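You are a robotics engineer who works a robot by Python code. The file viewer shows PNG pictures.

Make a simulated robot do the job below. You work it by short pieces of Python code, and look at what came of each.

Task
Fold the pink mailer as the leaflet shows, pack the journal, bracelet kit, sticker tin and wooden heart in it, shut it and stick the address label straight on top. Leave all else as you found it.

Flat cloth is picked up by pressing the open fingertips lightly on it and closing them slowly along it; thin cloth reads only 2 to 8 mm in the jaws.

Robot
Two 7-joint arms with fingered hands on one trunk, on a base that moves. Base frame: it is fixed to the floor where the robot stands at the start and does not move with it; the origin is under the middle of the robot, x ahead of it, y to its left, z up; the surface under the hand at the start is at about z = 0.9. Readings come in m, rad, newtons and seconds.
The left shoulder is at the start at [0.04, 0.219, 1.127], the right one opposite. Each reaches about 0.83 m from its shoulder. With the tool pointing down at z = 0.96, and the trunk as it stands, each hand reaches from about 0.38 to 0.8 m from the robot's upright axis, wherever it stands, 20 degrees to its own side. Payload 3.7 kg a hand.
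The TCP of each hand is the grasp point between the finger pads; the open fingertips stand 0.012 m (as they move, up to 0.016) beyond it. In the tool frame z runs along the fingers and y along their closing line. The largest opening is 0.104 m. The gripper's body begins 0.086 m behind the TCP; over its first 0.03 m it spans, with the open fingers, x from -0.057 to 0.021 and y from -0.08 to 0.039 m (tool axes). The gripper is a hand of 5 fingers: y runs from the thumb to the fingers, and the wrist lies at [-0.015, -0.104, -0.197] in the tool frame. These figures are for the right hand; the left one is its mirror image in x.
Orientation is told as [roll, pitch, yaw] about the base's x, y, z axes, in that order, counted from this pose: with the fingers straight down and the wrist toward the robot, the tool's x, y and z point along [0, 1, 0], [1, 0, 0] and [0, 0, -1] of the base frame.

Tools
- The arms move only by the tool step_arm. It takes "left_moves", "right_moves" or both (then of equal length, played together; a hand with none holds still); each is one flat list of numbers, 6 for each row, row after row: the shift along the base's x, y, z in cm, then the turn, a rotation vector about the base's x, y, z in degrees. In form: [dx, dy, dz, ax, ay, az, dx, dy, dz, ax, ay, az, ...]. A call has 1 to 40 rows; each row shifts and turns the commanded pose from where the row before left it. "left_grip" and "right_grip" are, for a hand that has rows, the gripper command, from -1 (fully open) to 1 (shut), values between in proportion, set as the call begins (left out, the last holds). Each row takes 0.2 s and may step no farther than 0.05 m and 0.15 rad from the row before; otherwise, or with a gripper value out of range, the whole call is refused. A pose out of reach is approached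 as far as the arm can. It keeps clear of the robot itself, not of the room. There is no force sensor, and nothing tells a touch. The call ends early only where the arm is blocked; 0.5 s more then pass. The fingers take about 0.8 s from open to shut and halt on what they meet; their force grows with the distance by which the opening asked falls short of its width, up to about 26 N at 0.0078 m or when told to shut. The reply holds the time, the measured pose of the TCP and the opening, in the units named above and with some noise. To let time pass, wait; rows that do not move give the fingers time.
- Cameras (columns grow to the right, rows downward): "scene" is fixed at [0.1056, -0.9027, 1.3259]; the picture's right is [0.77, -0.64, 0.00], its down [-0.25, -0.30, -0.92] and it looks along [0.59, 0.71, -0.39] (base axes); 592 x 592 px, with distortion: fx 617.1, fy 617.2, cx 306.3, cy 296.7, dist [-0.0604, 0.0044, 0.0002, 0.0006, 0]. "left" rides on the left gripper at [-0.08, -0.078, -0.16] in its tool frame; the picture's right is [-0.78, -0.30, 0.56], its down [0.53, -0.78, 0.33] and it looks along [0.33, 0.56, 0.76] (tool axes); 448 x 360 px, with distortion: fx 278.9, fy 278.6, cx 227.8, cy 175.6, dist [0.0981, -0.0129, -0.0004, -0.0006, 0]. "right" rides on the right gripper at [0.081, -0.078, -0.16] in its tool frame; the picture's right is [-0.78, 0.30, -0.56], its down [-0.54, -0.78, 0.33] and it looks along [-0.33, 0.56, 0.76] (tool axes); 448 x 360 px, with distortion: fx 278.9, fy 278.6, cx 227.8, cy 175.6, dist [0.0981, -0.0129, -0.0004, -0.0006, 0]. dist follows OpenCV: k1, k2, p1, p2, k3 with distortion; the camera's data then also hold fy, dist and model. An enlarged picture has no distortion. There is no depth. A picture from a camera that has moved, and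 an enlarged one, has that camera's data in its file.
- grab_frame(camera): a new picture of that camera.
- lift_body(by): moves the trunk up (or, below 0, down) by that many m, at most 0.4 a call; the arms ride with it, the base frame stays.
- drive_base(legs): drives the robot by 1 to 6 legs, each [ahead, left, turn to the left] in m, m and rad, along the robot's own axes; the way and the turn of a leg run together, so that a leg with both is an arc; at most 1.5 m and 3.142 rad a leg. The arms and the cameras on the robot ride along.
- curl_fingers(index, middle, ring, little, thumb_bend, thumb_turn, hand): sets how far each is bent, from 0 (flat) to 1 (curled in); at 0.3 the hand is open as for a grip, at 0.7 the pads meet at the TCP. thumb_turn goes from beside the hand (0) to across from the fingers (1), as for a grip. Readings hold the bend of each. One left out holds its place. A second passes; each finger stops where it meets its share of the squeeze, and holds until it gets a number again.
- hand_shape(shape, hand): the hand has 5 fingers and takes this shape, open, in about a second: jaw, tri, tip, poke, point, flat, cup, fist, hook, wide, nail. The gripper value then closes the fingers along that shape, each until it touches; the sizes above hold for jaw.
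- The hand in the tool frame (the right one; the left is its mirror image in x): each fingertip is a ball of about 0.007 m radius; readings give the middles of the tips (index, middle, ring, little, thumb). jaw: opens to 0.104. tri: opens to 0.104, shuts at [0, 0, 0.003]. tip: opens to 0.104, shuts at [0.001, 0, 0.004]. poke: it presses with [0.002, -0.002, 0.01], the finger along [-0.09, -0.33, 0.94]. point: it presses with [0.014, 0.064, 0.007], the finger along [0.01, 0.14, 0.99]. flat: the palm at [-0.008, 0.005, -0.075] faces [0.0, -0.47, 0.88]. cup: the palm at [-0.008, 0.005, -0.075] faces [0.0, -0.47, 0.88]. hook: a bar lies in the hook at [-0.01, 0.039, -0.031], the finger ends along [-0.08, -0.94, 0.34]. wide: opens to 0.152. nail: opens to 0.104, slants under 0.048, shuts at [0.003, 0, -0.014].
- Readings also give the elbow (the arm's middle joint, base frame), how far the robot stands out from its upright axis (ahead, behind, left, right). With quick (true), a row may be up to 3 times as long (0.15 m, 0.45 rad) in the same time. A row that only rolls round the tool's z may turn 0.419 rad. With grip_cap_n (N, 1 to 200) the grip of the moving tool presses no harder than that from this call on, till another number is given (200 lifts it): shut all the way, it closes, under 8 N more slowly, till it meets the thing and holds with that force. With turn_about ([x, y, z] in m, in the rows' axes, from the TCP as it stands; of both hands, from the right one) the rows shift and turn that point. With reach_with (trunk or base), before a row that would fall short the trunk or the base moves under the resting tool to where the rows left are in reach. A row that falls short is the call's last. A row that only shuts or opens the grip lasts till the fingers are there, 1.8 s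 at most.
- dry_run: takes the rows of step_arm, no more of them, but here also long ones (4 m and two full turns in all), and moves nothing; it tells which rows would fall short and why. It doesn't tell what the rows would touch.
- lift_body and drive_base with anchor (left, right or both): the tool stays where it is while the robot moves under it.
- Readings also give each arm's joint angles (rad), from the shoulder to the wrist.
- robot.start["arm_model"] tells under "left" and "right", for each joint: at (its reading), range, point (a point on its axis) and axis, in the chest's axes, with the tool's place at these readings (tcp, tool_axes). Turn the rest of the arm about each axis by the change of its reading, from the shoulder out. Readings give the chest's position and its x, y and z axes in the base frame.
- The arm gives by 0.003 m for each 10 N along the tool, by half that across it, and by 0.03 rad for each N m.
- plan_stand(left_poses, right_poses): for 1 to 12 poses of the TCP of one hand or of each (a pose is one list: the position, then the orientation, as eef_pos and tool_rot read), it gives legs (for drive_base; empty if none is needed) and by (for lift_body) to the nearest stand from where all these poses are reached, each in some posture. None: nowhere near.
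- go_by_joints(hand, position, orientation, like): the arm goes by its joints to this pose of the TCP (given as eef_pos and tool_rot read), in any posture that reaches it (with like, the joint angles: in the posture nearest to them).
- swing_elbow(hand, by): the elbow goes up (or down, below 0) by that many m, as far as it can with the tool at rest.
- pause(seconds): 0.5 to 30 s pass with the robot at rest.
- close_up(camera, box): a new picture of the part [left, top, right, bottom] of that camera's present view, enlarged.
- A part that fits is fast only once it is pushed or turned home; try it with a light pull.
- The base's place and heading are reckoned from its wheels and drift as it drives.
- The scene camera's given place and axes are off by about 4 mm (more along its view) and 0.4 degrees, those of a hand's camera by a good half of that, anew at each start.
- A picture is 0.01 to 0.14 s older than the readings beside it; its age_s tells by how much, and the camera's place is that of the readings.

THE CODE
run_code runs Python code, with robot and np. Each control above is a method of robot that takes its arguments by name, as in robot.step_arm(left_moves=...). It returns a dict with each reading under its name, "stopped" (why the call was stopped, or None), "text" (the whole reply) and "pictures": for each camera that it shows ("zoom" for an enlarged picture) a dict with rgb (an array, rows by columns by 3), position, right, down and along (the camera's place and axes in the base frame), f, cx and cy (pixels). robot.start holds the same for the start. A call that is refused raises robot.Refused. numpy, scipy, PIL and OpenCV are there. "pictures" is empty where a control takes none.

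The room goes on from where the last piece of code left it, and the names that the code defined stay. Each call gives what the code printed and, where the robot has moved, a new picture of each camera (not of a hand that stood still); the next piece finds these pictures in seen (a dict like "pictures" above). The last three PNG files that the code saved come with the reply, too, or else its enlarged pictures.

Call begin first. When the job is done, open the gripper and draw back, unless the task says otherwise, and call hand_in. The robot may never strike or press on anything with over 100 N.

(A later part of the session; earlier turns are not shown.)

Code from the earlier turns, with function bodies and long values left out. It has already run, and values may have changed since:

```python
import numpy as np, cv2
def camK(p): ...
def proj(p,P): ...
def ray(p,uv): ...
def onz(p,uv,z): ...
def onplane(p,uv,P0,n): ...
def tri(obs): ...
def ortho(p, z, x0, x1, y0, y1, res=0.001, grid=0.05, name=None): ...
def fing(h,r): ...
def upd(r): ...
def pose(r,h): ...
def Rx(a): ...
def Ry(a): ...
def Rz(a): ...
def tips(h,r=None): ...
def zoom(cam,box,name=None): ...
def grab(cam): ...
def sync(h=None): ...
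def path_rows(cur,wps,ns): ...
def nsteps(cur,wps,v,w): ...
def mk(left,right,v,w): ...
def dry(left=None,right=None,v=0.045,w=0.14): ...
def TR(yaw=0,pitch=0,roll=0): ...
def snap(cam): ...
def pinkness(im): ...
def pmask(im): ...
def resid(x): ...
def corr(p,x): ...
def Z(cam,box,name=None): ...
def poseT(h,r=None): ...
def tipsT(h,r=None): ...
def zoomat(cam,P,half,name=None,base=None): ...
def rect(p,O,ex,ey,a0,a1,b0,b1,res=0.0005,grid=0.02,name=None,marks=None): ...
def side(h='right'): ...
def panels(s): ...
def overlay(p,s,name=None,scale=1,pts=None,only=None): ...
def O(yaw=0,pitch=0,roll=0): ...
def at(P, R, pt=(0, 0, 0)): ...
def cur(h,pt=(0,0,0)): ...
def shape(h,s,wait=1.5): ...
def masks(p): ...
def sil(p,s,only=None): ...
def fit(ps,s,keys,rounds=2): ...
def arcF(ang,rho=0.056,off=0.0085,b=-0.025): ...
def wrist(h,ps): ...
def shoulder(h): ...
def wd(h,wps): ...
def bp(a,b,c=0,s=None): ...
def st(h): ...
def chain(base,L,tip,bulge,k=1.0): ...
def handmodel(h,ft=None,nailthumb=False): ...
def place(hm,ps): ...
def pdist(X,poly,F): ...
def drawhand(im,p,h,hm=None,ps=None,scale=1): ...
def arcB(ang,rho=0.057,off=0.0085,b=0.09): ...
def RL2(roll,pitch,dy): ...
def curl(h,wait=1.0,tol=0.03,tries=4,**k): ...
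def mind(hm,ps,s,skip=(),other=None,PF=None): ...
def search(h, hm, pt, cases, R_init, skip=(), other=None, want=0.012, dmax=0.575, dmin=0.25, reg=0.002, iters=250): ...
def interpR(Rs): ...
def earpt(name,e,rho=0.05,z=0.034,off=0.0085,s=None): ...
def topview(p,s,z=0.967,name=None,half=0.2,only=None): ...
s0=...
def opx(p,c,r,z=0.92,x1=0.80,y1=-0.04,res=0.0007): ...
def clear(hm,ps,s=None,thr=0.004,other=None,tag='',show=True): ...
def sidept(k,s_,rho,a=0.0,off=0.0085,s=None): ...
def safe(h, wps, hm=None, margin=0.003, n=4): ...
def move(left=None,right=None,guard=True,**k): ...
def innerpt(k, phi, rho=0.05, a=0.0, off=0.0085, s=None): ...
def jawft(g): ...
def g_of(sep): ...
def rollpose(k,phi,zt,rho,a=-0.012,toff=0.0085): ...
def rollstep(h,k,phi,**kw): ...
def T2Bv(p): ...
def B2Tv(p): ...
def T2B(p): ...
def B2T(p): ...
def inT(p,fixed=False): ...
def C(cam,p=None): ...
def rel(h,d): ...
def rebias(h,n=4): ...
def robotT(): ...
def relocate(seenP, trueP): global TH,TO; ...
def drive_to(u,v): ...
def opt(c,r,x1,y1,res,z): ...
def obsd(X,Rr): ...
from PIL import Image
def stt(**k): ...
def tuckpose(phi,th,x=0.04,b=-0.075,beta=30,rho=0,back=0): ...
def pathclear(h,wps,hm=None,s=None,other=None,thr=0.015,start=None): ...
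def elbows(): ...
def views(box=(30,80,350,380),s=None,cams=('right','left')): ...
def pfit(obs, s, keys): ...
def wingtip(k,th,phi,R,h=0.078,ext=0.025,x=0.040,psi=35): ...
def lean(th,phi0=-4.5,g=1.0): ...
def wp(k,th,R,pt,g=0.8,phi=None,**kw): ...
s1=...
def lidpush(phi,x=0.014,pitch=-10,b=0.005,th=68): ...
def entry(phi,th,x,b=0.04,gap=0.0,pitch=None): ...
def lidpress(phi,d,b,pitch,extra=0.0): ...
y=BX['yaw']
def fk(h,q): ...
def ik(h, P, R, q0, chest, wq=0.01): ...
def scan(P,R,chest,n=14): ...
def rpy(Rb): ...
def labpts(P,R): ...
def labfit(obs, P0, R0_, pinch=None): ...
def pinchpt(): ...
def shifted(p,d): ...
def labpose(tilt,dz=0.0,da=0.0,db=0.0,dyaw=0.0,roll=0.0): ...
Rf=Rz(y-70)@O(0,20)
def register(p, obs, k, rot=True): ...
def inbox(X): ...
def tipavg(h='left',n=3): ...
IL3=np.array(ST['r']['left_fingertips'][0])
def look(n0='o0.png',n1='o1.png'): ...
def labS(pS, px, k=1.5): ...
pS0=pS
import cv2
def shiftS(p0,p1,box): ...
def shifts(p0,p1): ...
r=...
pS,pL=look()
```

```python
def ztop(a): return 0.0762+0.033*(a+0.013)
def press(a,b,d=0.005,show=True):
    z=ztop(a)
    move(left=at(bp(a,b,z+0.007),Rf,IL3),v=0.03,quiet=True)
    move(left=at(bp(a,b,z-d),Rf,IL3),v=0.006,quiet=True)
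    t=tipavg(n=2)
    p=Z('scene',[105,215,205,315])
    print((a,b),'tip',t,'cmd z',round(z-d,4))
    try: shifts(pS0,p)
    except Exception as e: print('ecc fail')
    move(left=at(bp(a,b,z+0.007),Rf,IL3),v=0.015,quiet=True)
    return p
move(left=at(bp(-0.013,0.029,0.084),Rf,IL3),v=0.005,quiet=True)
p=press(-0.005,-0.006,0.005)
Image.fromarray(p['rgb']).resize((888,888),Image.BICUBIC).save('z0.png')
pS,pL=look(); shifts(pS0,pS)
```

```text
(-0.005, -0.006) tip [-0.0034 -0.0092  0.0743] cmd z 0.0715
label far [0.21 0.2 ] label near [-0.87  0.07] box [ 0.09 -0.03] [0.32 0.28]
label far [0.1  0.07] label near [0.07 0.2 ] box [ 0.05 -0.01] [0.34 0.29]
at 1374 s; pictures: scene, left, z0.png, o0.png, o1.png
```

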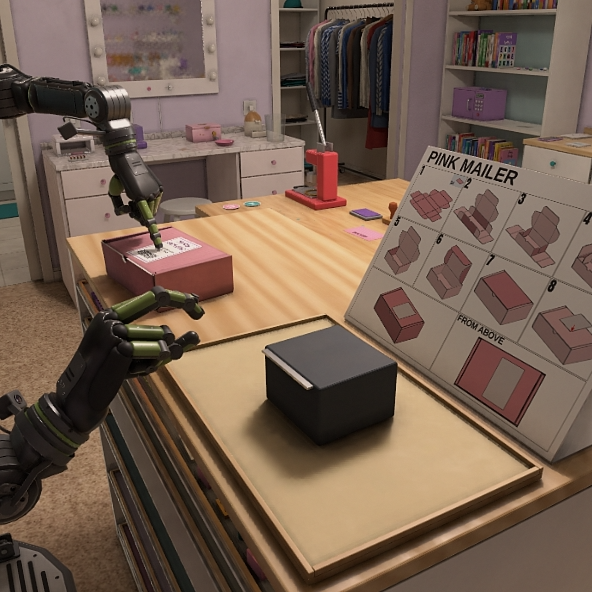

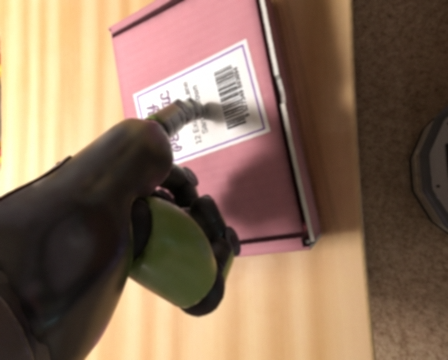

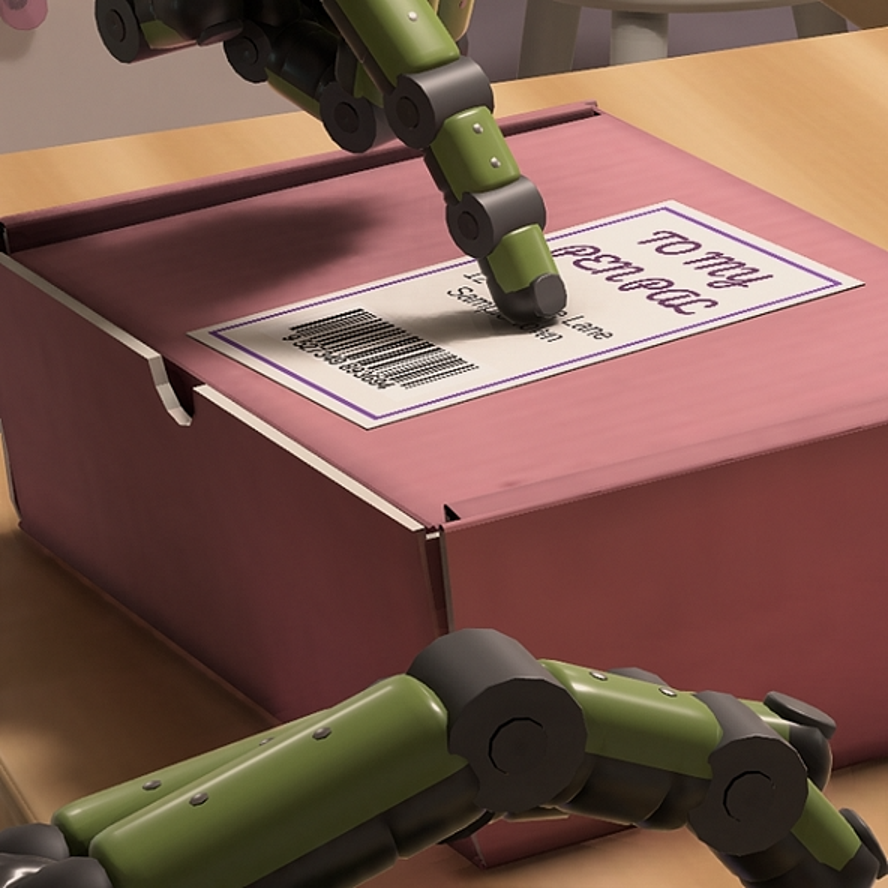

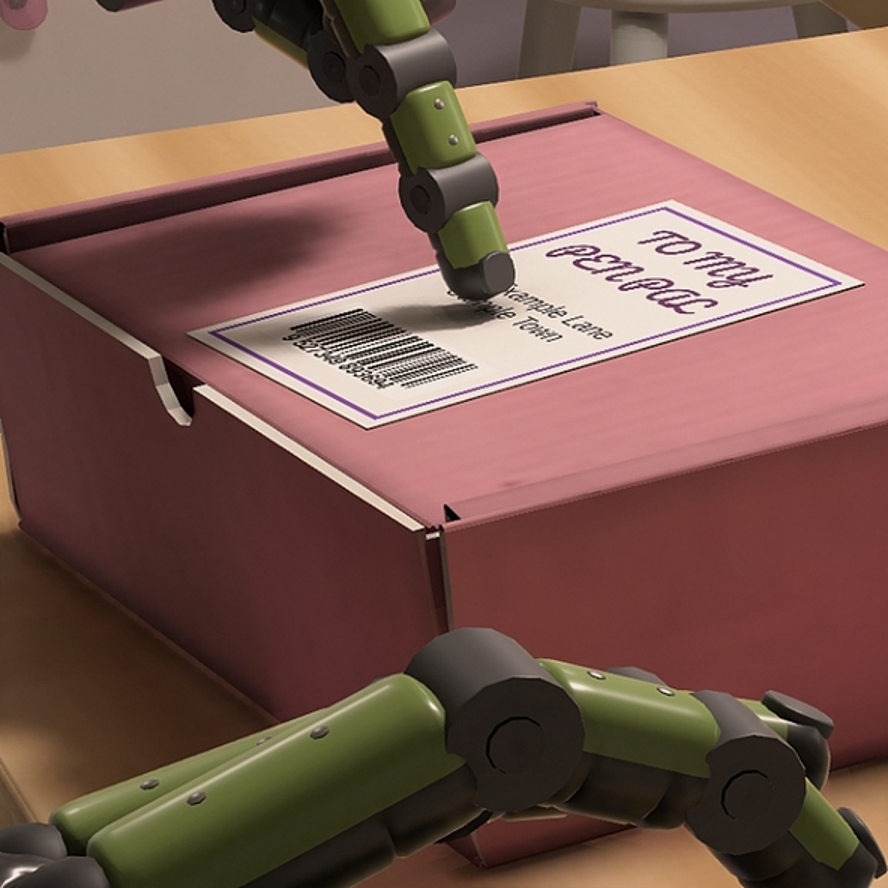

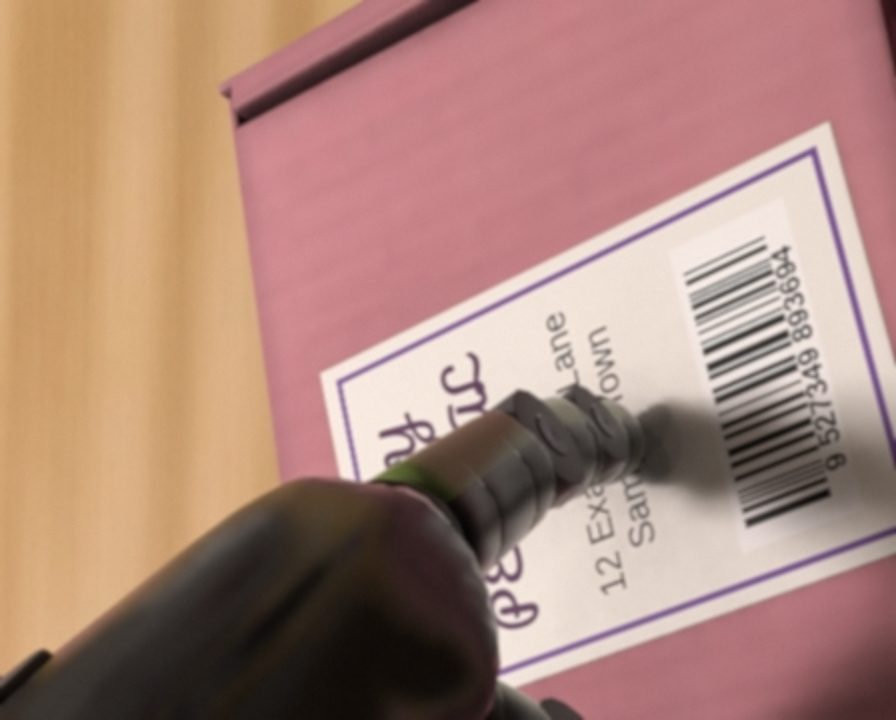

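```python
th=np.radians(3)
def lp(x,y_): return (round(-0.005+x*np.cos(th)-y_*np.sin(th)-0.001,4), round(-0.010+x*np.sin(th)+y_*np.cos(th)+0.005,4))
for x,y_ in [(0,0.024),(0.042,0.024),(0.042,0),(0.042,-0.024),(0,-0.024),(-0.042,-0.024),(-0.042,0),(-0.042,0.024)]:
    a,b=lp(x,y_); p=press(a,b,0.006)
a,b=lp(0,0); p=press(a,b,0.008)
move(left=at(bp(0.05,-0.01,0.125),Rf,IL3),v=0.03,quiet=True)
pS,pL=look(); shifts(pS0,pS)
```

```text
(np.float64(-0.0073), np.float64(0.019)) tip [-0.0062  0.0172  0.0736] cmd z 0.0704
label far [0.05 0.04] label near [0.17 0.11] box [ 0.11 -0.01] [0.08 0.  ]
(np.float64(0.0347), np.float64(0.0212)) tip [0.0365 0.0161 0.0766] cmd z 0.0718
ecc fail
(np.float64(0.0359), np.float64(-0.0028)) tip [ 0.0366 -0.0033  0.0751] cmd z 0.0718
ecc fail
left err mm [2.7 0.5 3. ] deg [-0.2 -0.3 -0.2] q [1.709, 0.38, -1.698, 1.37, 1.738, -1.218, -0.094]
(np.float64(0.0372), np.float64(-0.0268)) tip [ 0.0411 -0.0341  0.0771] cmd z 0.0719
ecc fail
(np.float64(-0.0047), np.float64(-0.029)) tip [-0.0011 -0.0349  0.0742] cmd z 0.0705
label far [0.83 0.14] label near [-3.61 -0.03] box [0.25 0.07] [-0.44 -0.16]
(np.float64(-0.0467), np.float64(-0.0312)) tip [-0.0464 -0.0343  0.0728] cmd z 0.0691
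label far [ 0.43 -0.08] label near [6.66 5.58] box [0.27 0.09] [0.52 0.46]
left err mm [ 1.9 -0.1  4.2] deg [-0.3 -0.2 -0.3] q [1.77, 0.529, -1.74, 1.794, 1.665, -1.169, 0.192]
(np.float64(-0.0479), np.float64(-0.0072)) tip [-0.0454 -0.0137  0.0735] cmd z 0.069
label far [ 0.8  -0.06] label near [-20.3    7.25] box [1.01 0.04] [-0.43 -0.49]
left err mm [1.1 0.6 4.4] deg [-0.4 -0.2 -0.2] q [1.765, 0.604, -1.73, 1.843, 1.66, -1.182, 0.166]
(np.float64(-0.0492), np.float64(0.0168)) tip [-0.0469  0.0164  0.0711] cmd z 0.069
label far [ 0.74 -0.27] label near [1.21 0.78] box [1.03 0.08] [1.69 1.32]
(np.float64(-0.006), np.float64(-0.005)) tip [-0.003  -0.0119  0.0742] cmd z 0.0684
label far [0.83 0.32] label near [0.   0.15] box [1.07 0.06] [1.1  0.43]
label far [0.8  0.13] label near [0.83 0.12] box [1.07 0.02] [0.83 0.08]
at 1407 s; pictures: scene, left, o0.png, o1.png
```

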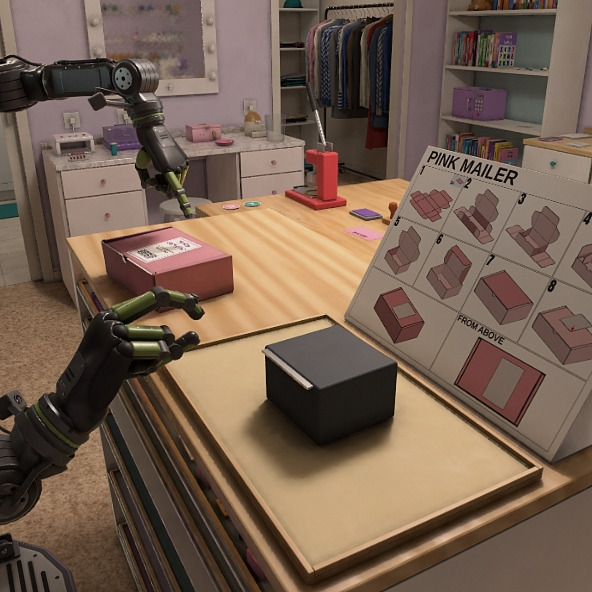

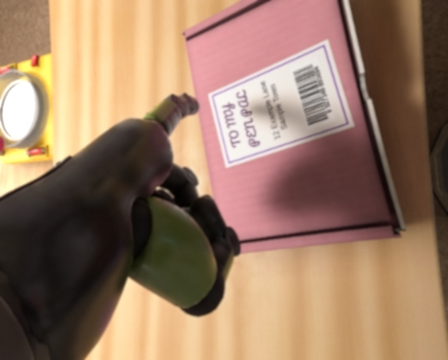

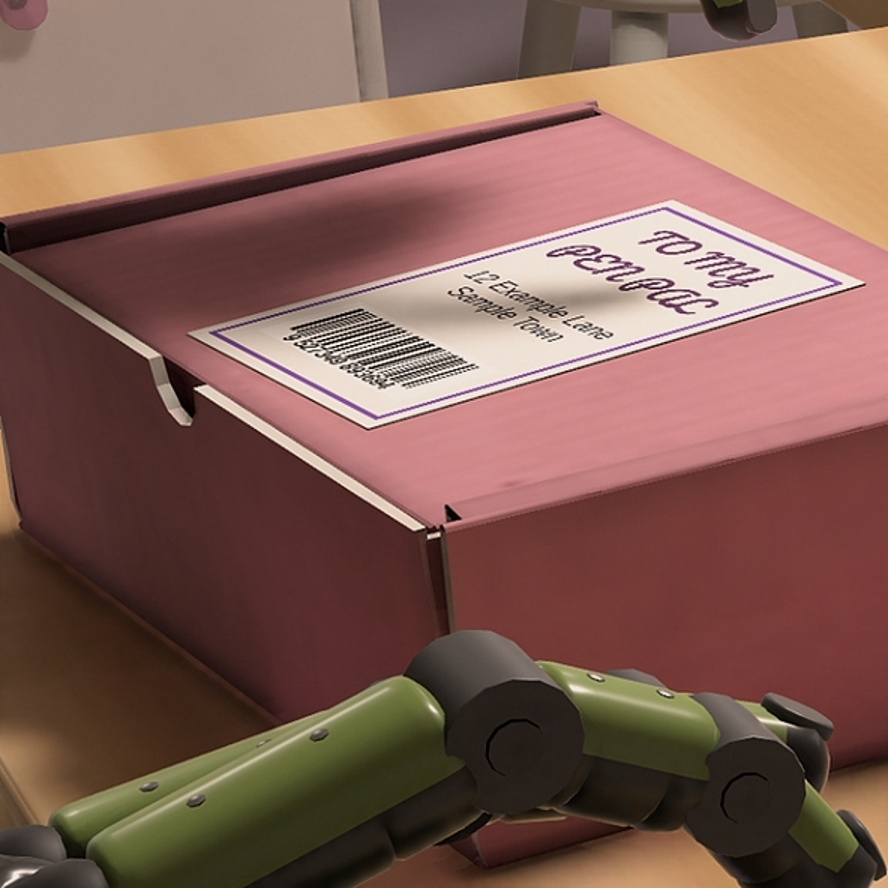

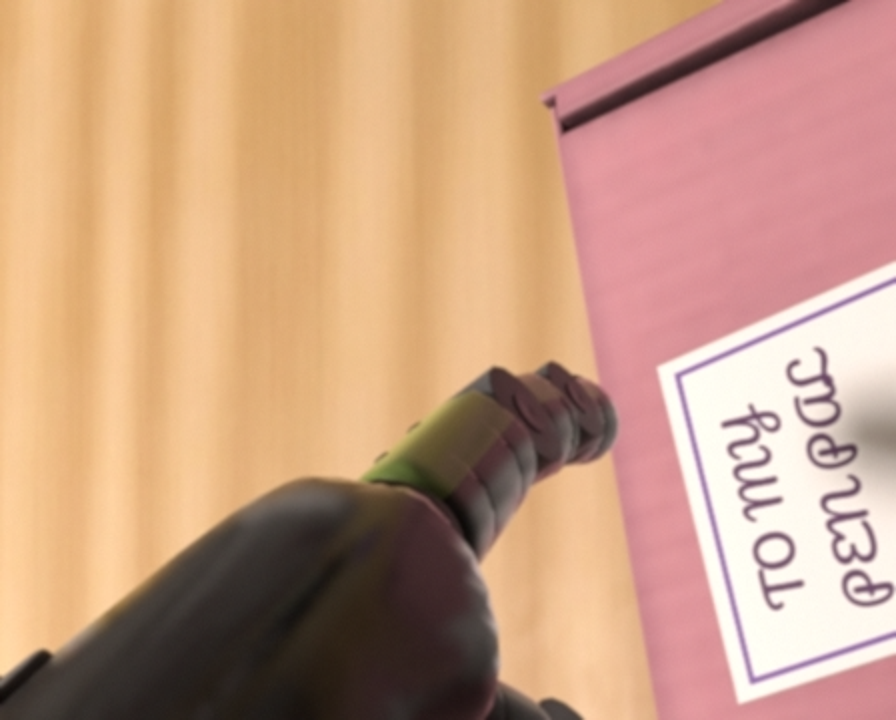

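```python
move(left=at(bp(0.065,-0.045,0.165),Rf,IL3),v=0.04,quiet=True)
upd(robot.pause(seconds=1.0))
qL=C('left')
Image.fromarray(qL['rgb']).resize((896,720),Image.BICUBIC).save('z0.png')
im=rect(qL,bp(0,0,0.070),-Rz(y)[:,1],-Rz(y)[:,0],-0.135,0.135,-0.095,0.095,res=0.0003,grid=0.02,name='z1.png')
print(elbows())
```

```text
{'left': [0.37, 0.491, 1.257], 'right': [0.058, -0.331, 1.185]}
at 1409 s; pictures: scene, left, z0.png, z1.png
```

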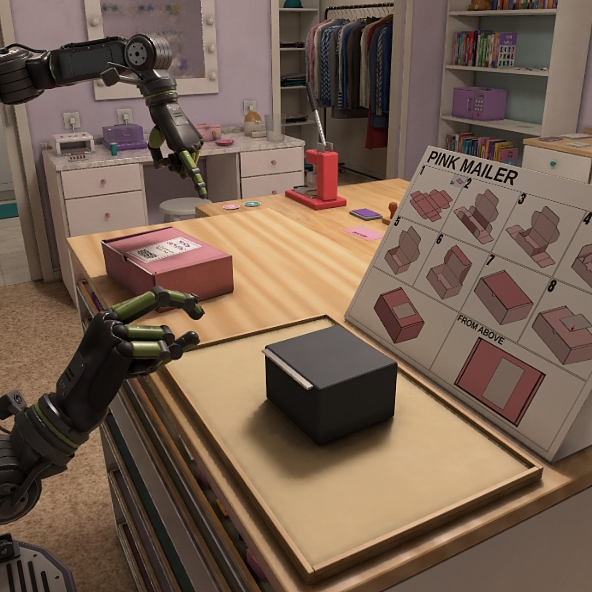

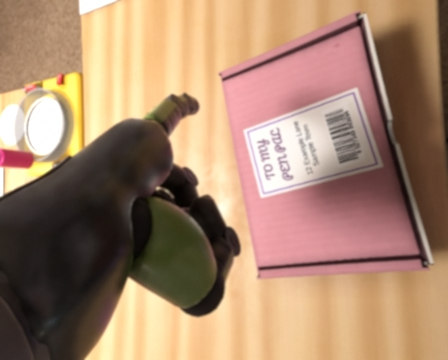

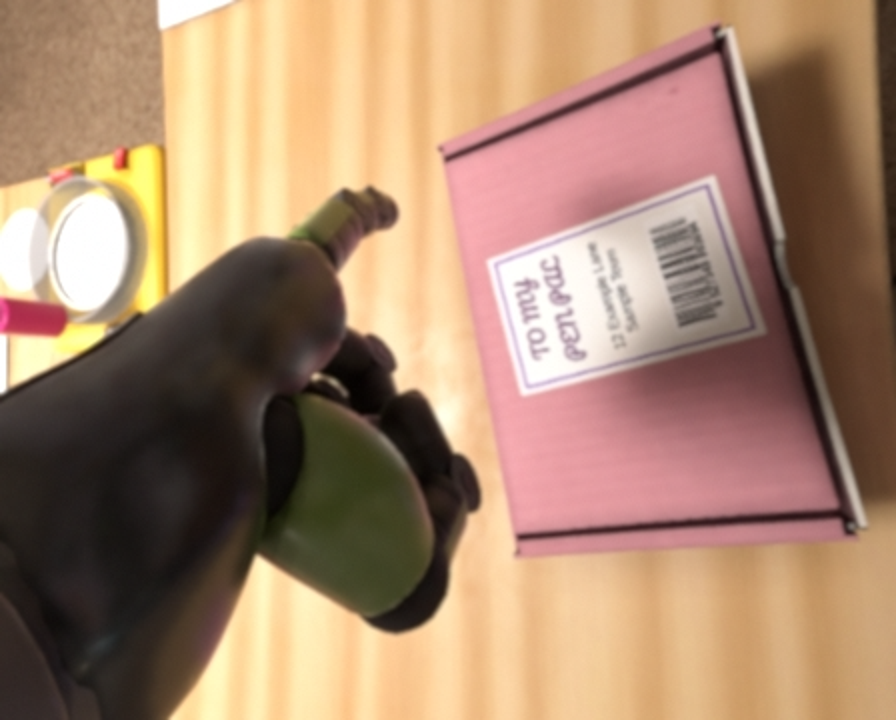

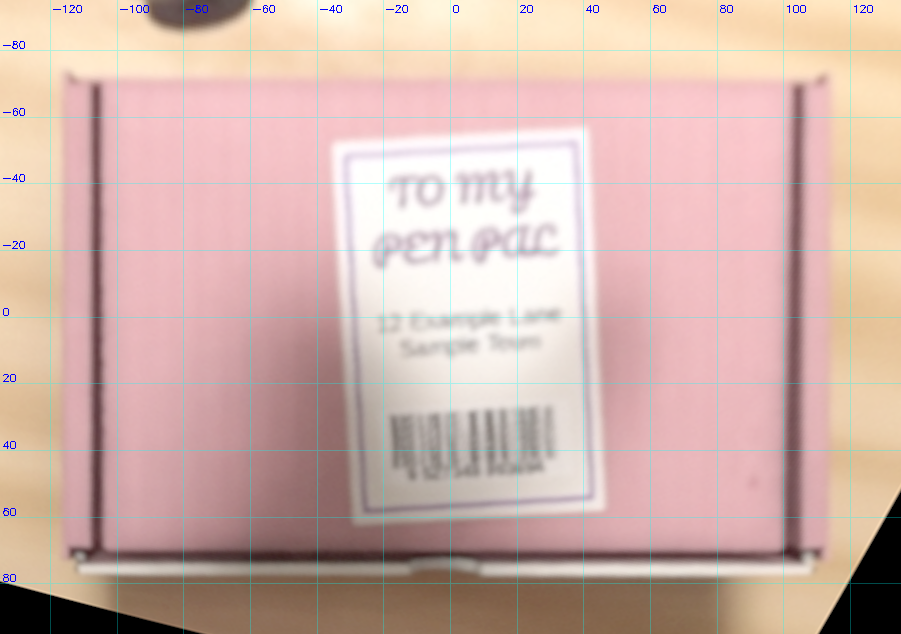

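```python
print(poseT('left')[0] if isinstance(poseT('left'),tuple) else poseT('left'))
print(poseT('right')[0] if isinstance(poseT('right'),tuple) else poseT('right'))
move(left=rel('left',[-0.06,0.06,0.07]),v=0.06)
move(left=rel('left',[-0.10,0.12,0.0]),v=0.06)
move(right=rel('right',[0.0,-0.02,0.06]),v=0.05)
print(poseT('left')[0],poseT('right')[0],elbows())
```

```text
[0.58529694 0.24950489 1.0738    ]
[ 0.4418011  -0.29872531  1.0412    ]
Traceback (most recent call last):
  File "code210", line 4, in <module>
    move(left=rel('left',[-0.06,0.06,0.07]),v=0.06)
    ~~~~^^^^^^^^^^^^^^^^^^^^^^^^^^^^^^^^^^^^^^^^^^^
Refused: row 1 steps farther than a row can; nothing moved
at 1409 s; pictures: scene
```

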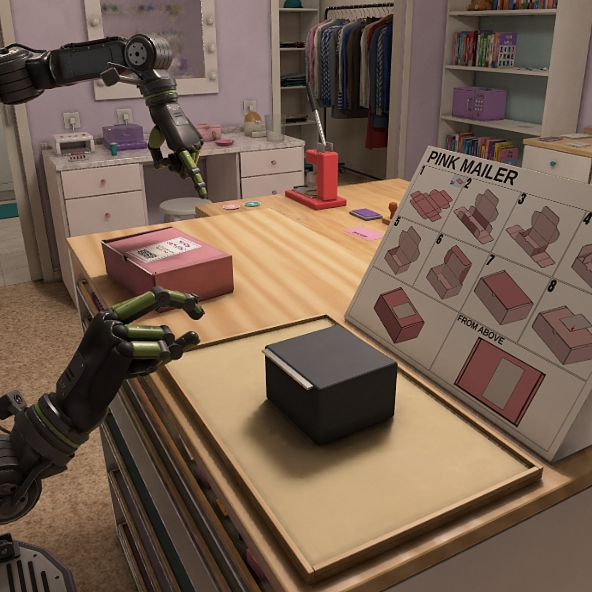

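```python
move(left=rel('left',[-0.04,0.06,0.07]),v=0.015)
move(left=rel('left',[-0.06,0.14,0.0]),v=0.015)
move(right=rel('right',[0.0,-0.02,0.06]),v=0.012)
shape('left','jaw'); shape('right','jaw')
r=robot.step_arm(left_moves=[0]*6*4,right_moves=[0]*6*4,left_grip=-1,right_grip=-1); upd(r)
r=robot.pause(seconds=4.0); upd(r)
print({k:v for k,v in r.items() if 'open' in k or 'width' in k or k=='stopped'})
print(poseT('left')[0],poseT('right')[0],elbows())
pS,pL=look(); shifts(pS0,pS)
s0=robot.start['pictures']['scene']['rgb']; s1=C('scene')['rgb']
Image.fromarray(np.hstack([s0,s1])).save('o1.png')
```

```text
left err mm [-1.   0.1  0.9] deg [ 0.1 -0.1 -0.2] q [1.969, 0.44, -1.59, 1.279, 1.932, -1.524, -0.188]
left err mm [ 0.2  2.  -0.3] deg [ 0.1 -0.1 -0.2] q [1.986, 0.876, -1.548, 1.595, 1.939, -1.616, -0.281]
right err mm [-0.   0.9  0.4] deg [-0.1  0.2 -0. ] q [0.963, 1.838, -1.721, 1.815, 1.473, 1.33, 0.063]
left jaw [0.3, 0.3, 0.3, 0.33, 0.29, 0.97] [[-0.0065, 0.0581, 0.0029], [0.0108, 0.0588, 0.0038], [0.0273, 0.0586, -0.0001], [0.0429, 0.053, -0.0177], [0.0002, -0.0595, 0.0012]]
right jaw [0.32, 0.3, 0.3, 0.31, 0.34, 0.97] [[0.0062, 0.0551, 0.0035], [-0.0117, 0.0591, 0.0038], [-0.0264, 0.0589, 0.0014], [-0.0426, 0.0574, -0.0188], [0.0003, -0.0589, 0.0019]]
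{'stopped': None, 'left_grip_width': 0.1039, 'right_grip_width': 0.0974}
[0.48474678 0.4485135  1.1445    ] [ 0.43932039 -0.31881377  1.0997    ] {'left': [0.268, 0.661, 1.265], 'right': [0.023, -0.323, 1.211]}
Traceback (most recent call last):
  File "code211", line 10, in <module>
    pS,pL=look(); shifts(pS0,pS)
                  ~~~~~~^^^^^^^^
  File "code205", line 9, in shifts
    def shifts(p0,p1): print('label far',shiftS(p0,p1,(600,200,870,320)),'label near',shiftS(p0,p1,(270,330,480,430)),'box',shiftS(p0,p1,(380,480,480,600)),shiftS(p0,p1,(120,345,230,440)))
                                         ~~~~~~^^^^^^^^^^^^^^^^^^^^^^^^^
  File "code205", line 7, in shiftS
    cc,W=cv2.findTransformECC(g0,g1,W,cv2.MOTION_TRANSLATION,(cv2.TERM_CRITERIA_EPS|cv2.TERM_CRITERIA_COUNT,100,1e-6))
         ~~~~~~~~~~~~~~~~~~~~^^^^^^^^^^^^^^^^^^^^^^^^^^^^^^^^^^^^^^^^^^^^^^^^^^^^^^^^^^^^^^^^^^^^^^^^^^^^^^^^^^^^^^^^^
cv2.error: OpenCV(4.12.0) /io/opencv/modules/video/src/ecc.cpp:589: error: (-7:Iterations do not converge) The algorithm stopped before its convergence. The correlation is going to be minimized. Images may be uncorrelated or non-overlapped in function 'findTransformECC'
at 1426 s; pictures: scene, right, left, o0.png, o1.png
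```

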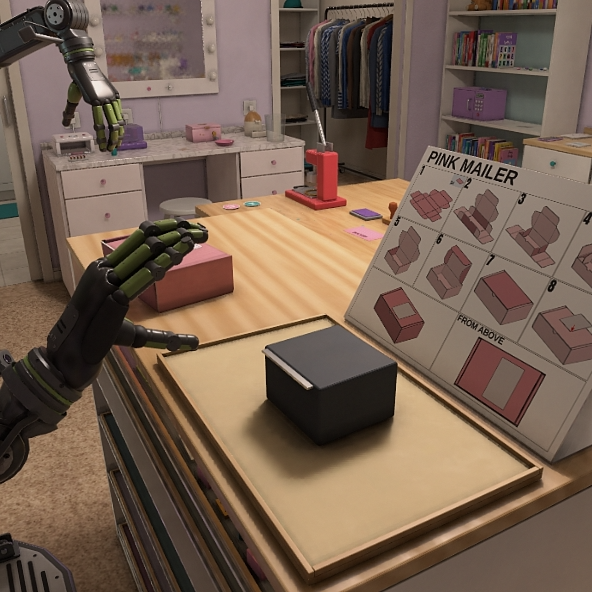

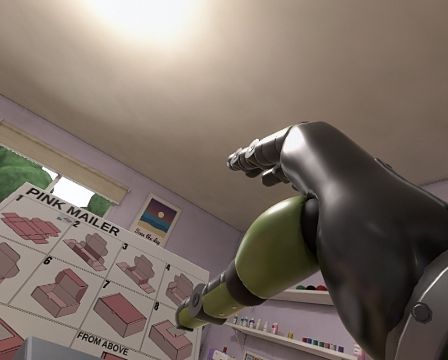

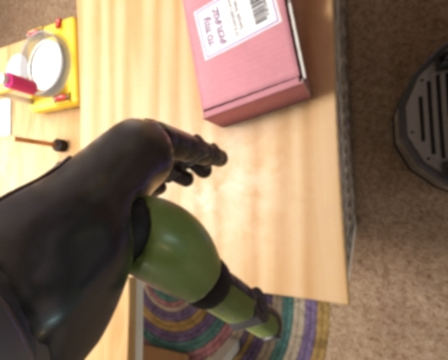

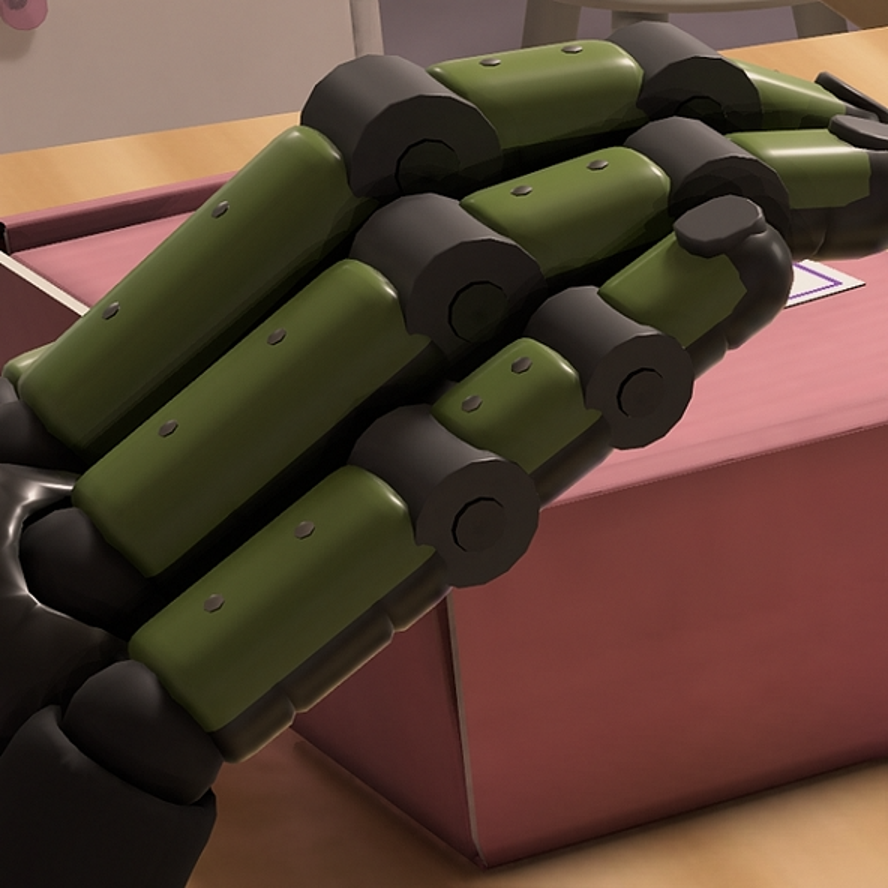

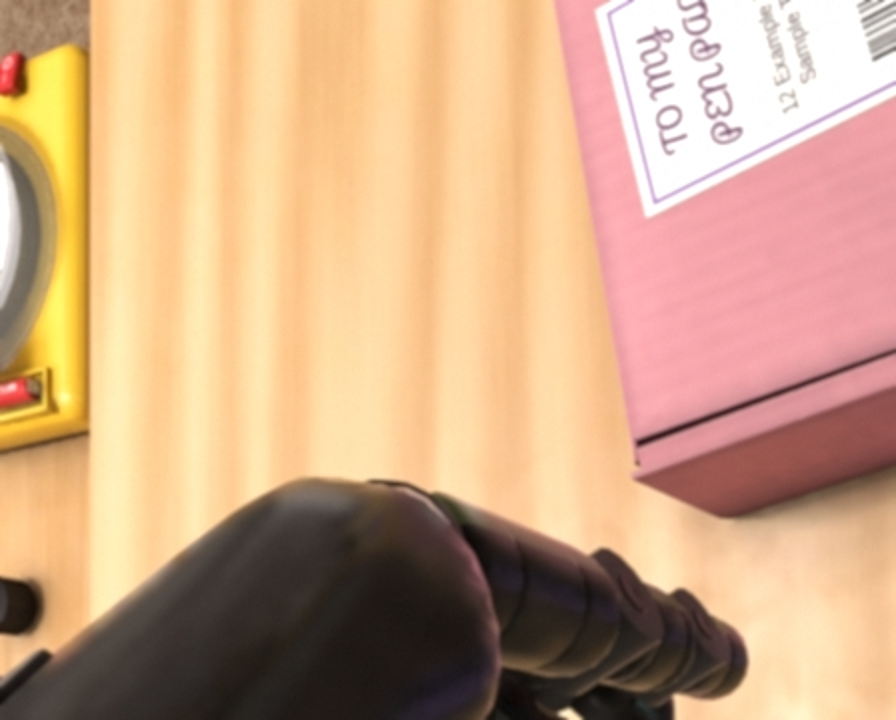

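```python
move(right=rel('right',[0.0,-0.03,0.11]),v=0.012)
r=robot.pause(seconds=5.0); upd(r)
print(poseT('right')[0],elbows())
pS=Z('scene',[105,215,205,315]); Image.fromarray(pS['rgb']).resize((888,888),Image.BICUBIC).save('o0.png')
s0=robot.start['pictures']['scene']['rgb']; s1=C('scene')['rgb']
Image.fromarray(np.hstack([s0,s1])).save('o1.png')
```

```text
right err mm [ 0.2  3.2 -2.8] deg [-0.2  0.2  0. ] q [1.016, 2.016, -1.454, 1.834, 1.452, 1.037, 0.269]
[ 0.44031875 -0.34669877  1.2068    ] {'left': [0.27, 0.659, 1.27], 'right': [-0.022, -0.307, 1.244]}
at 1436 s; pictures: scene, right, o0.png, o1.png
```

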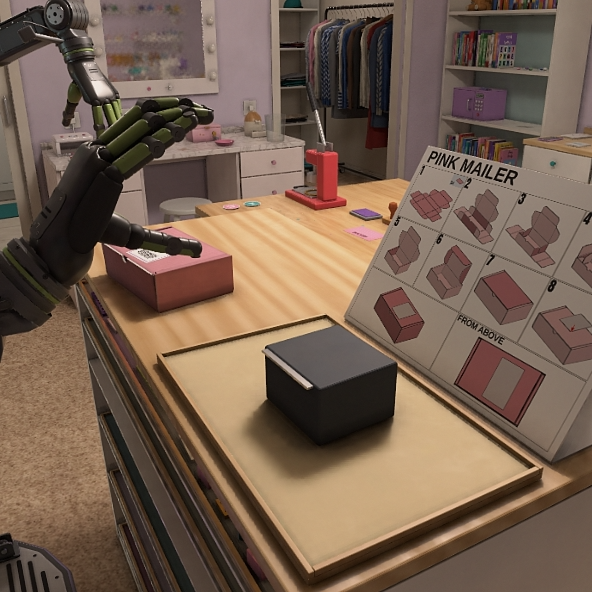

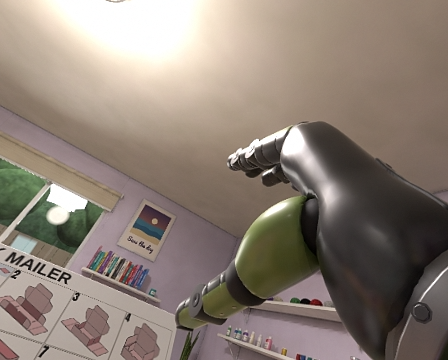

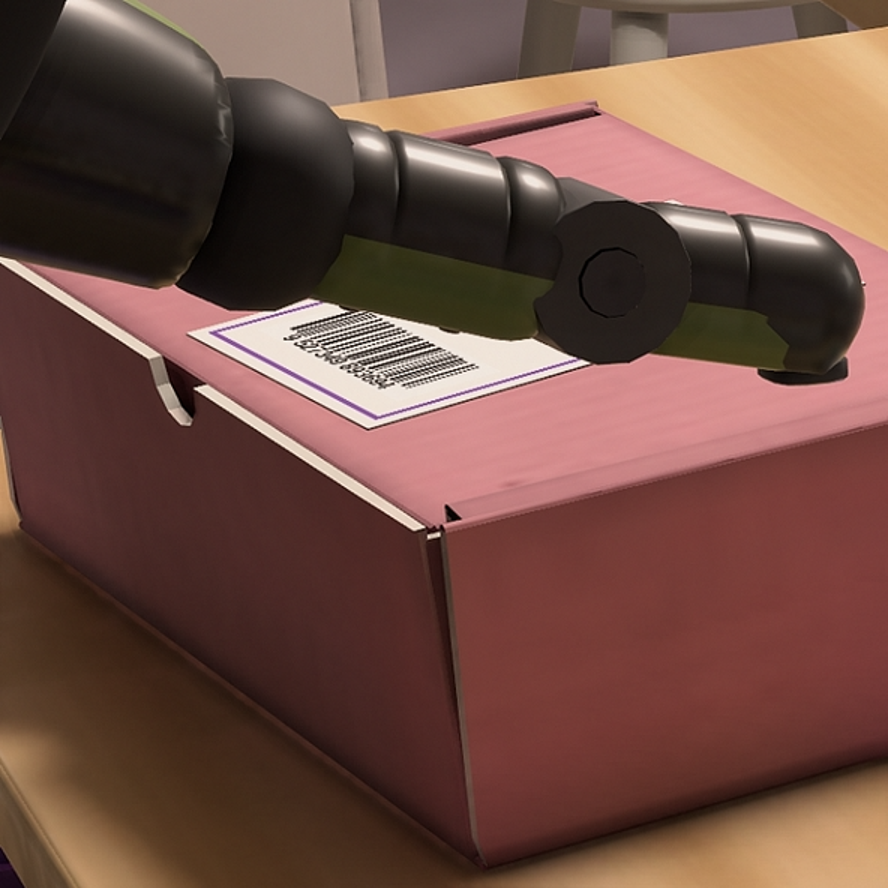

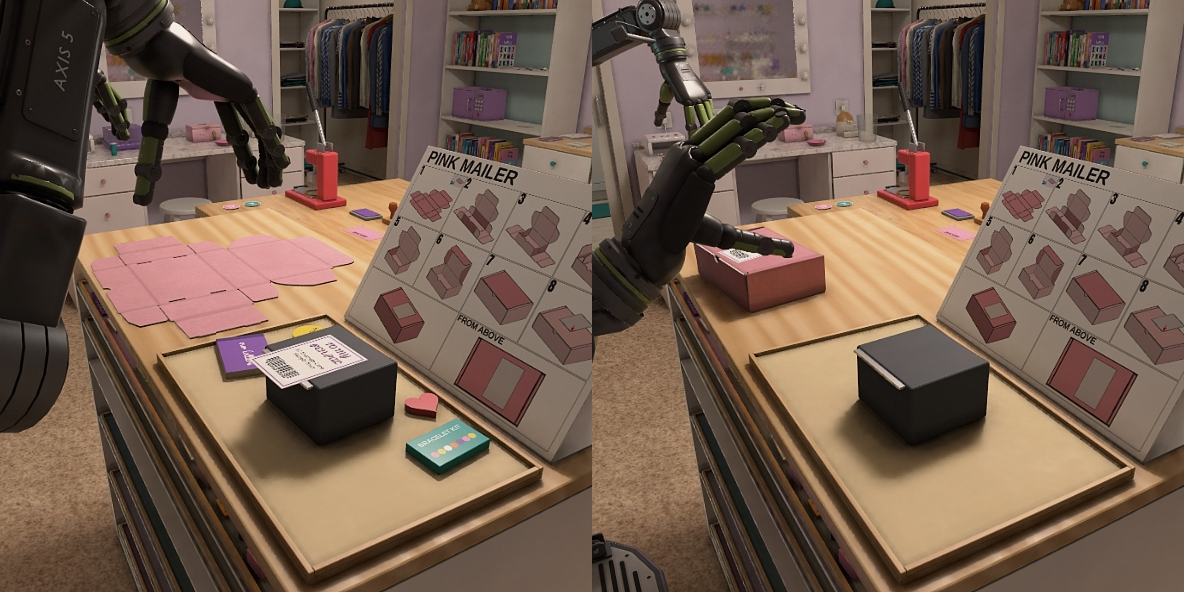

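Request:
hand_in()

```text
Handed in.
```

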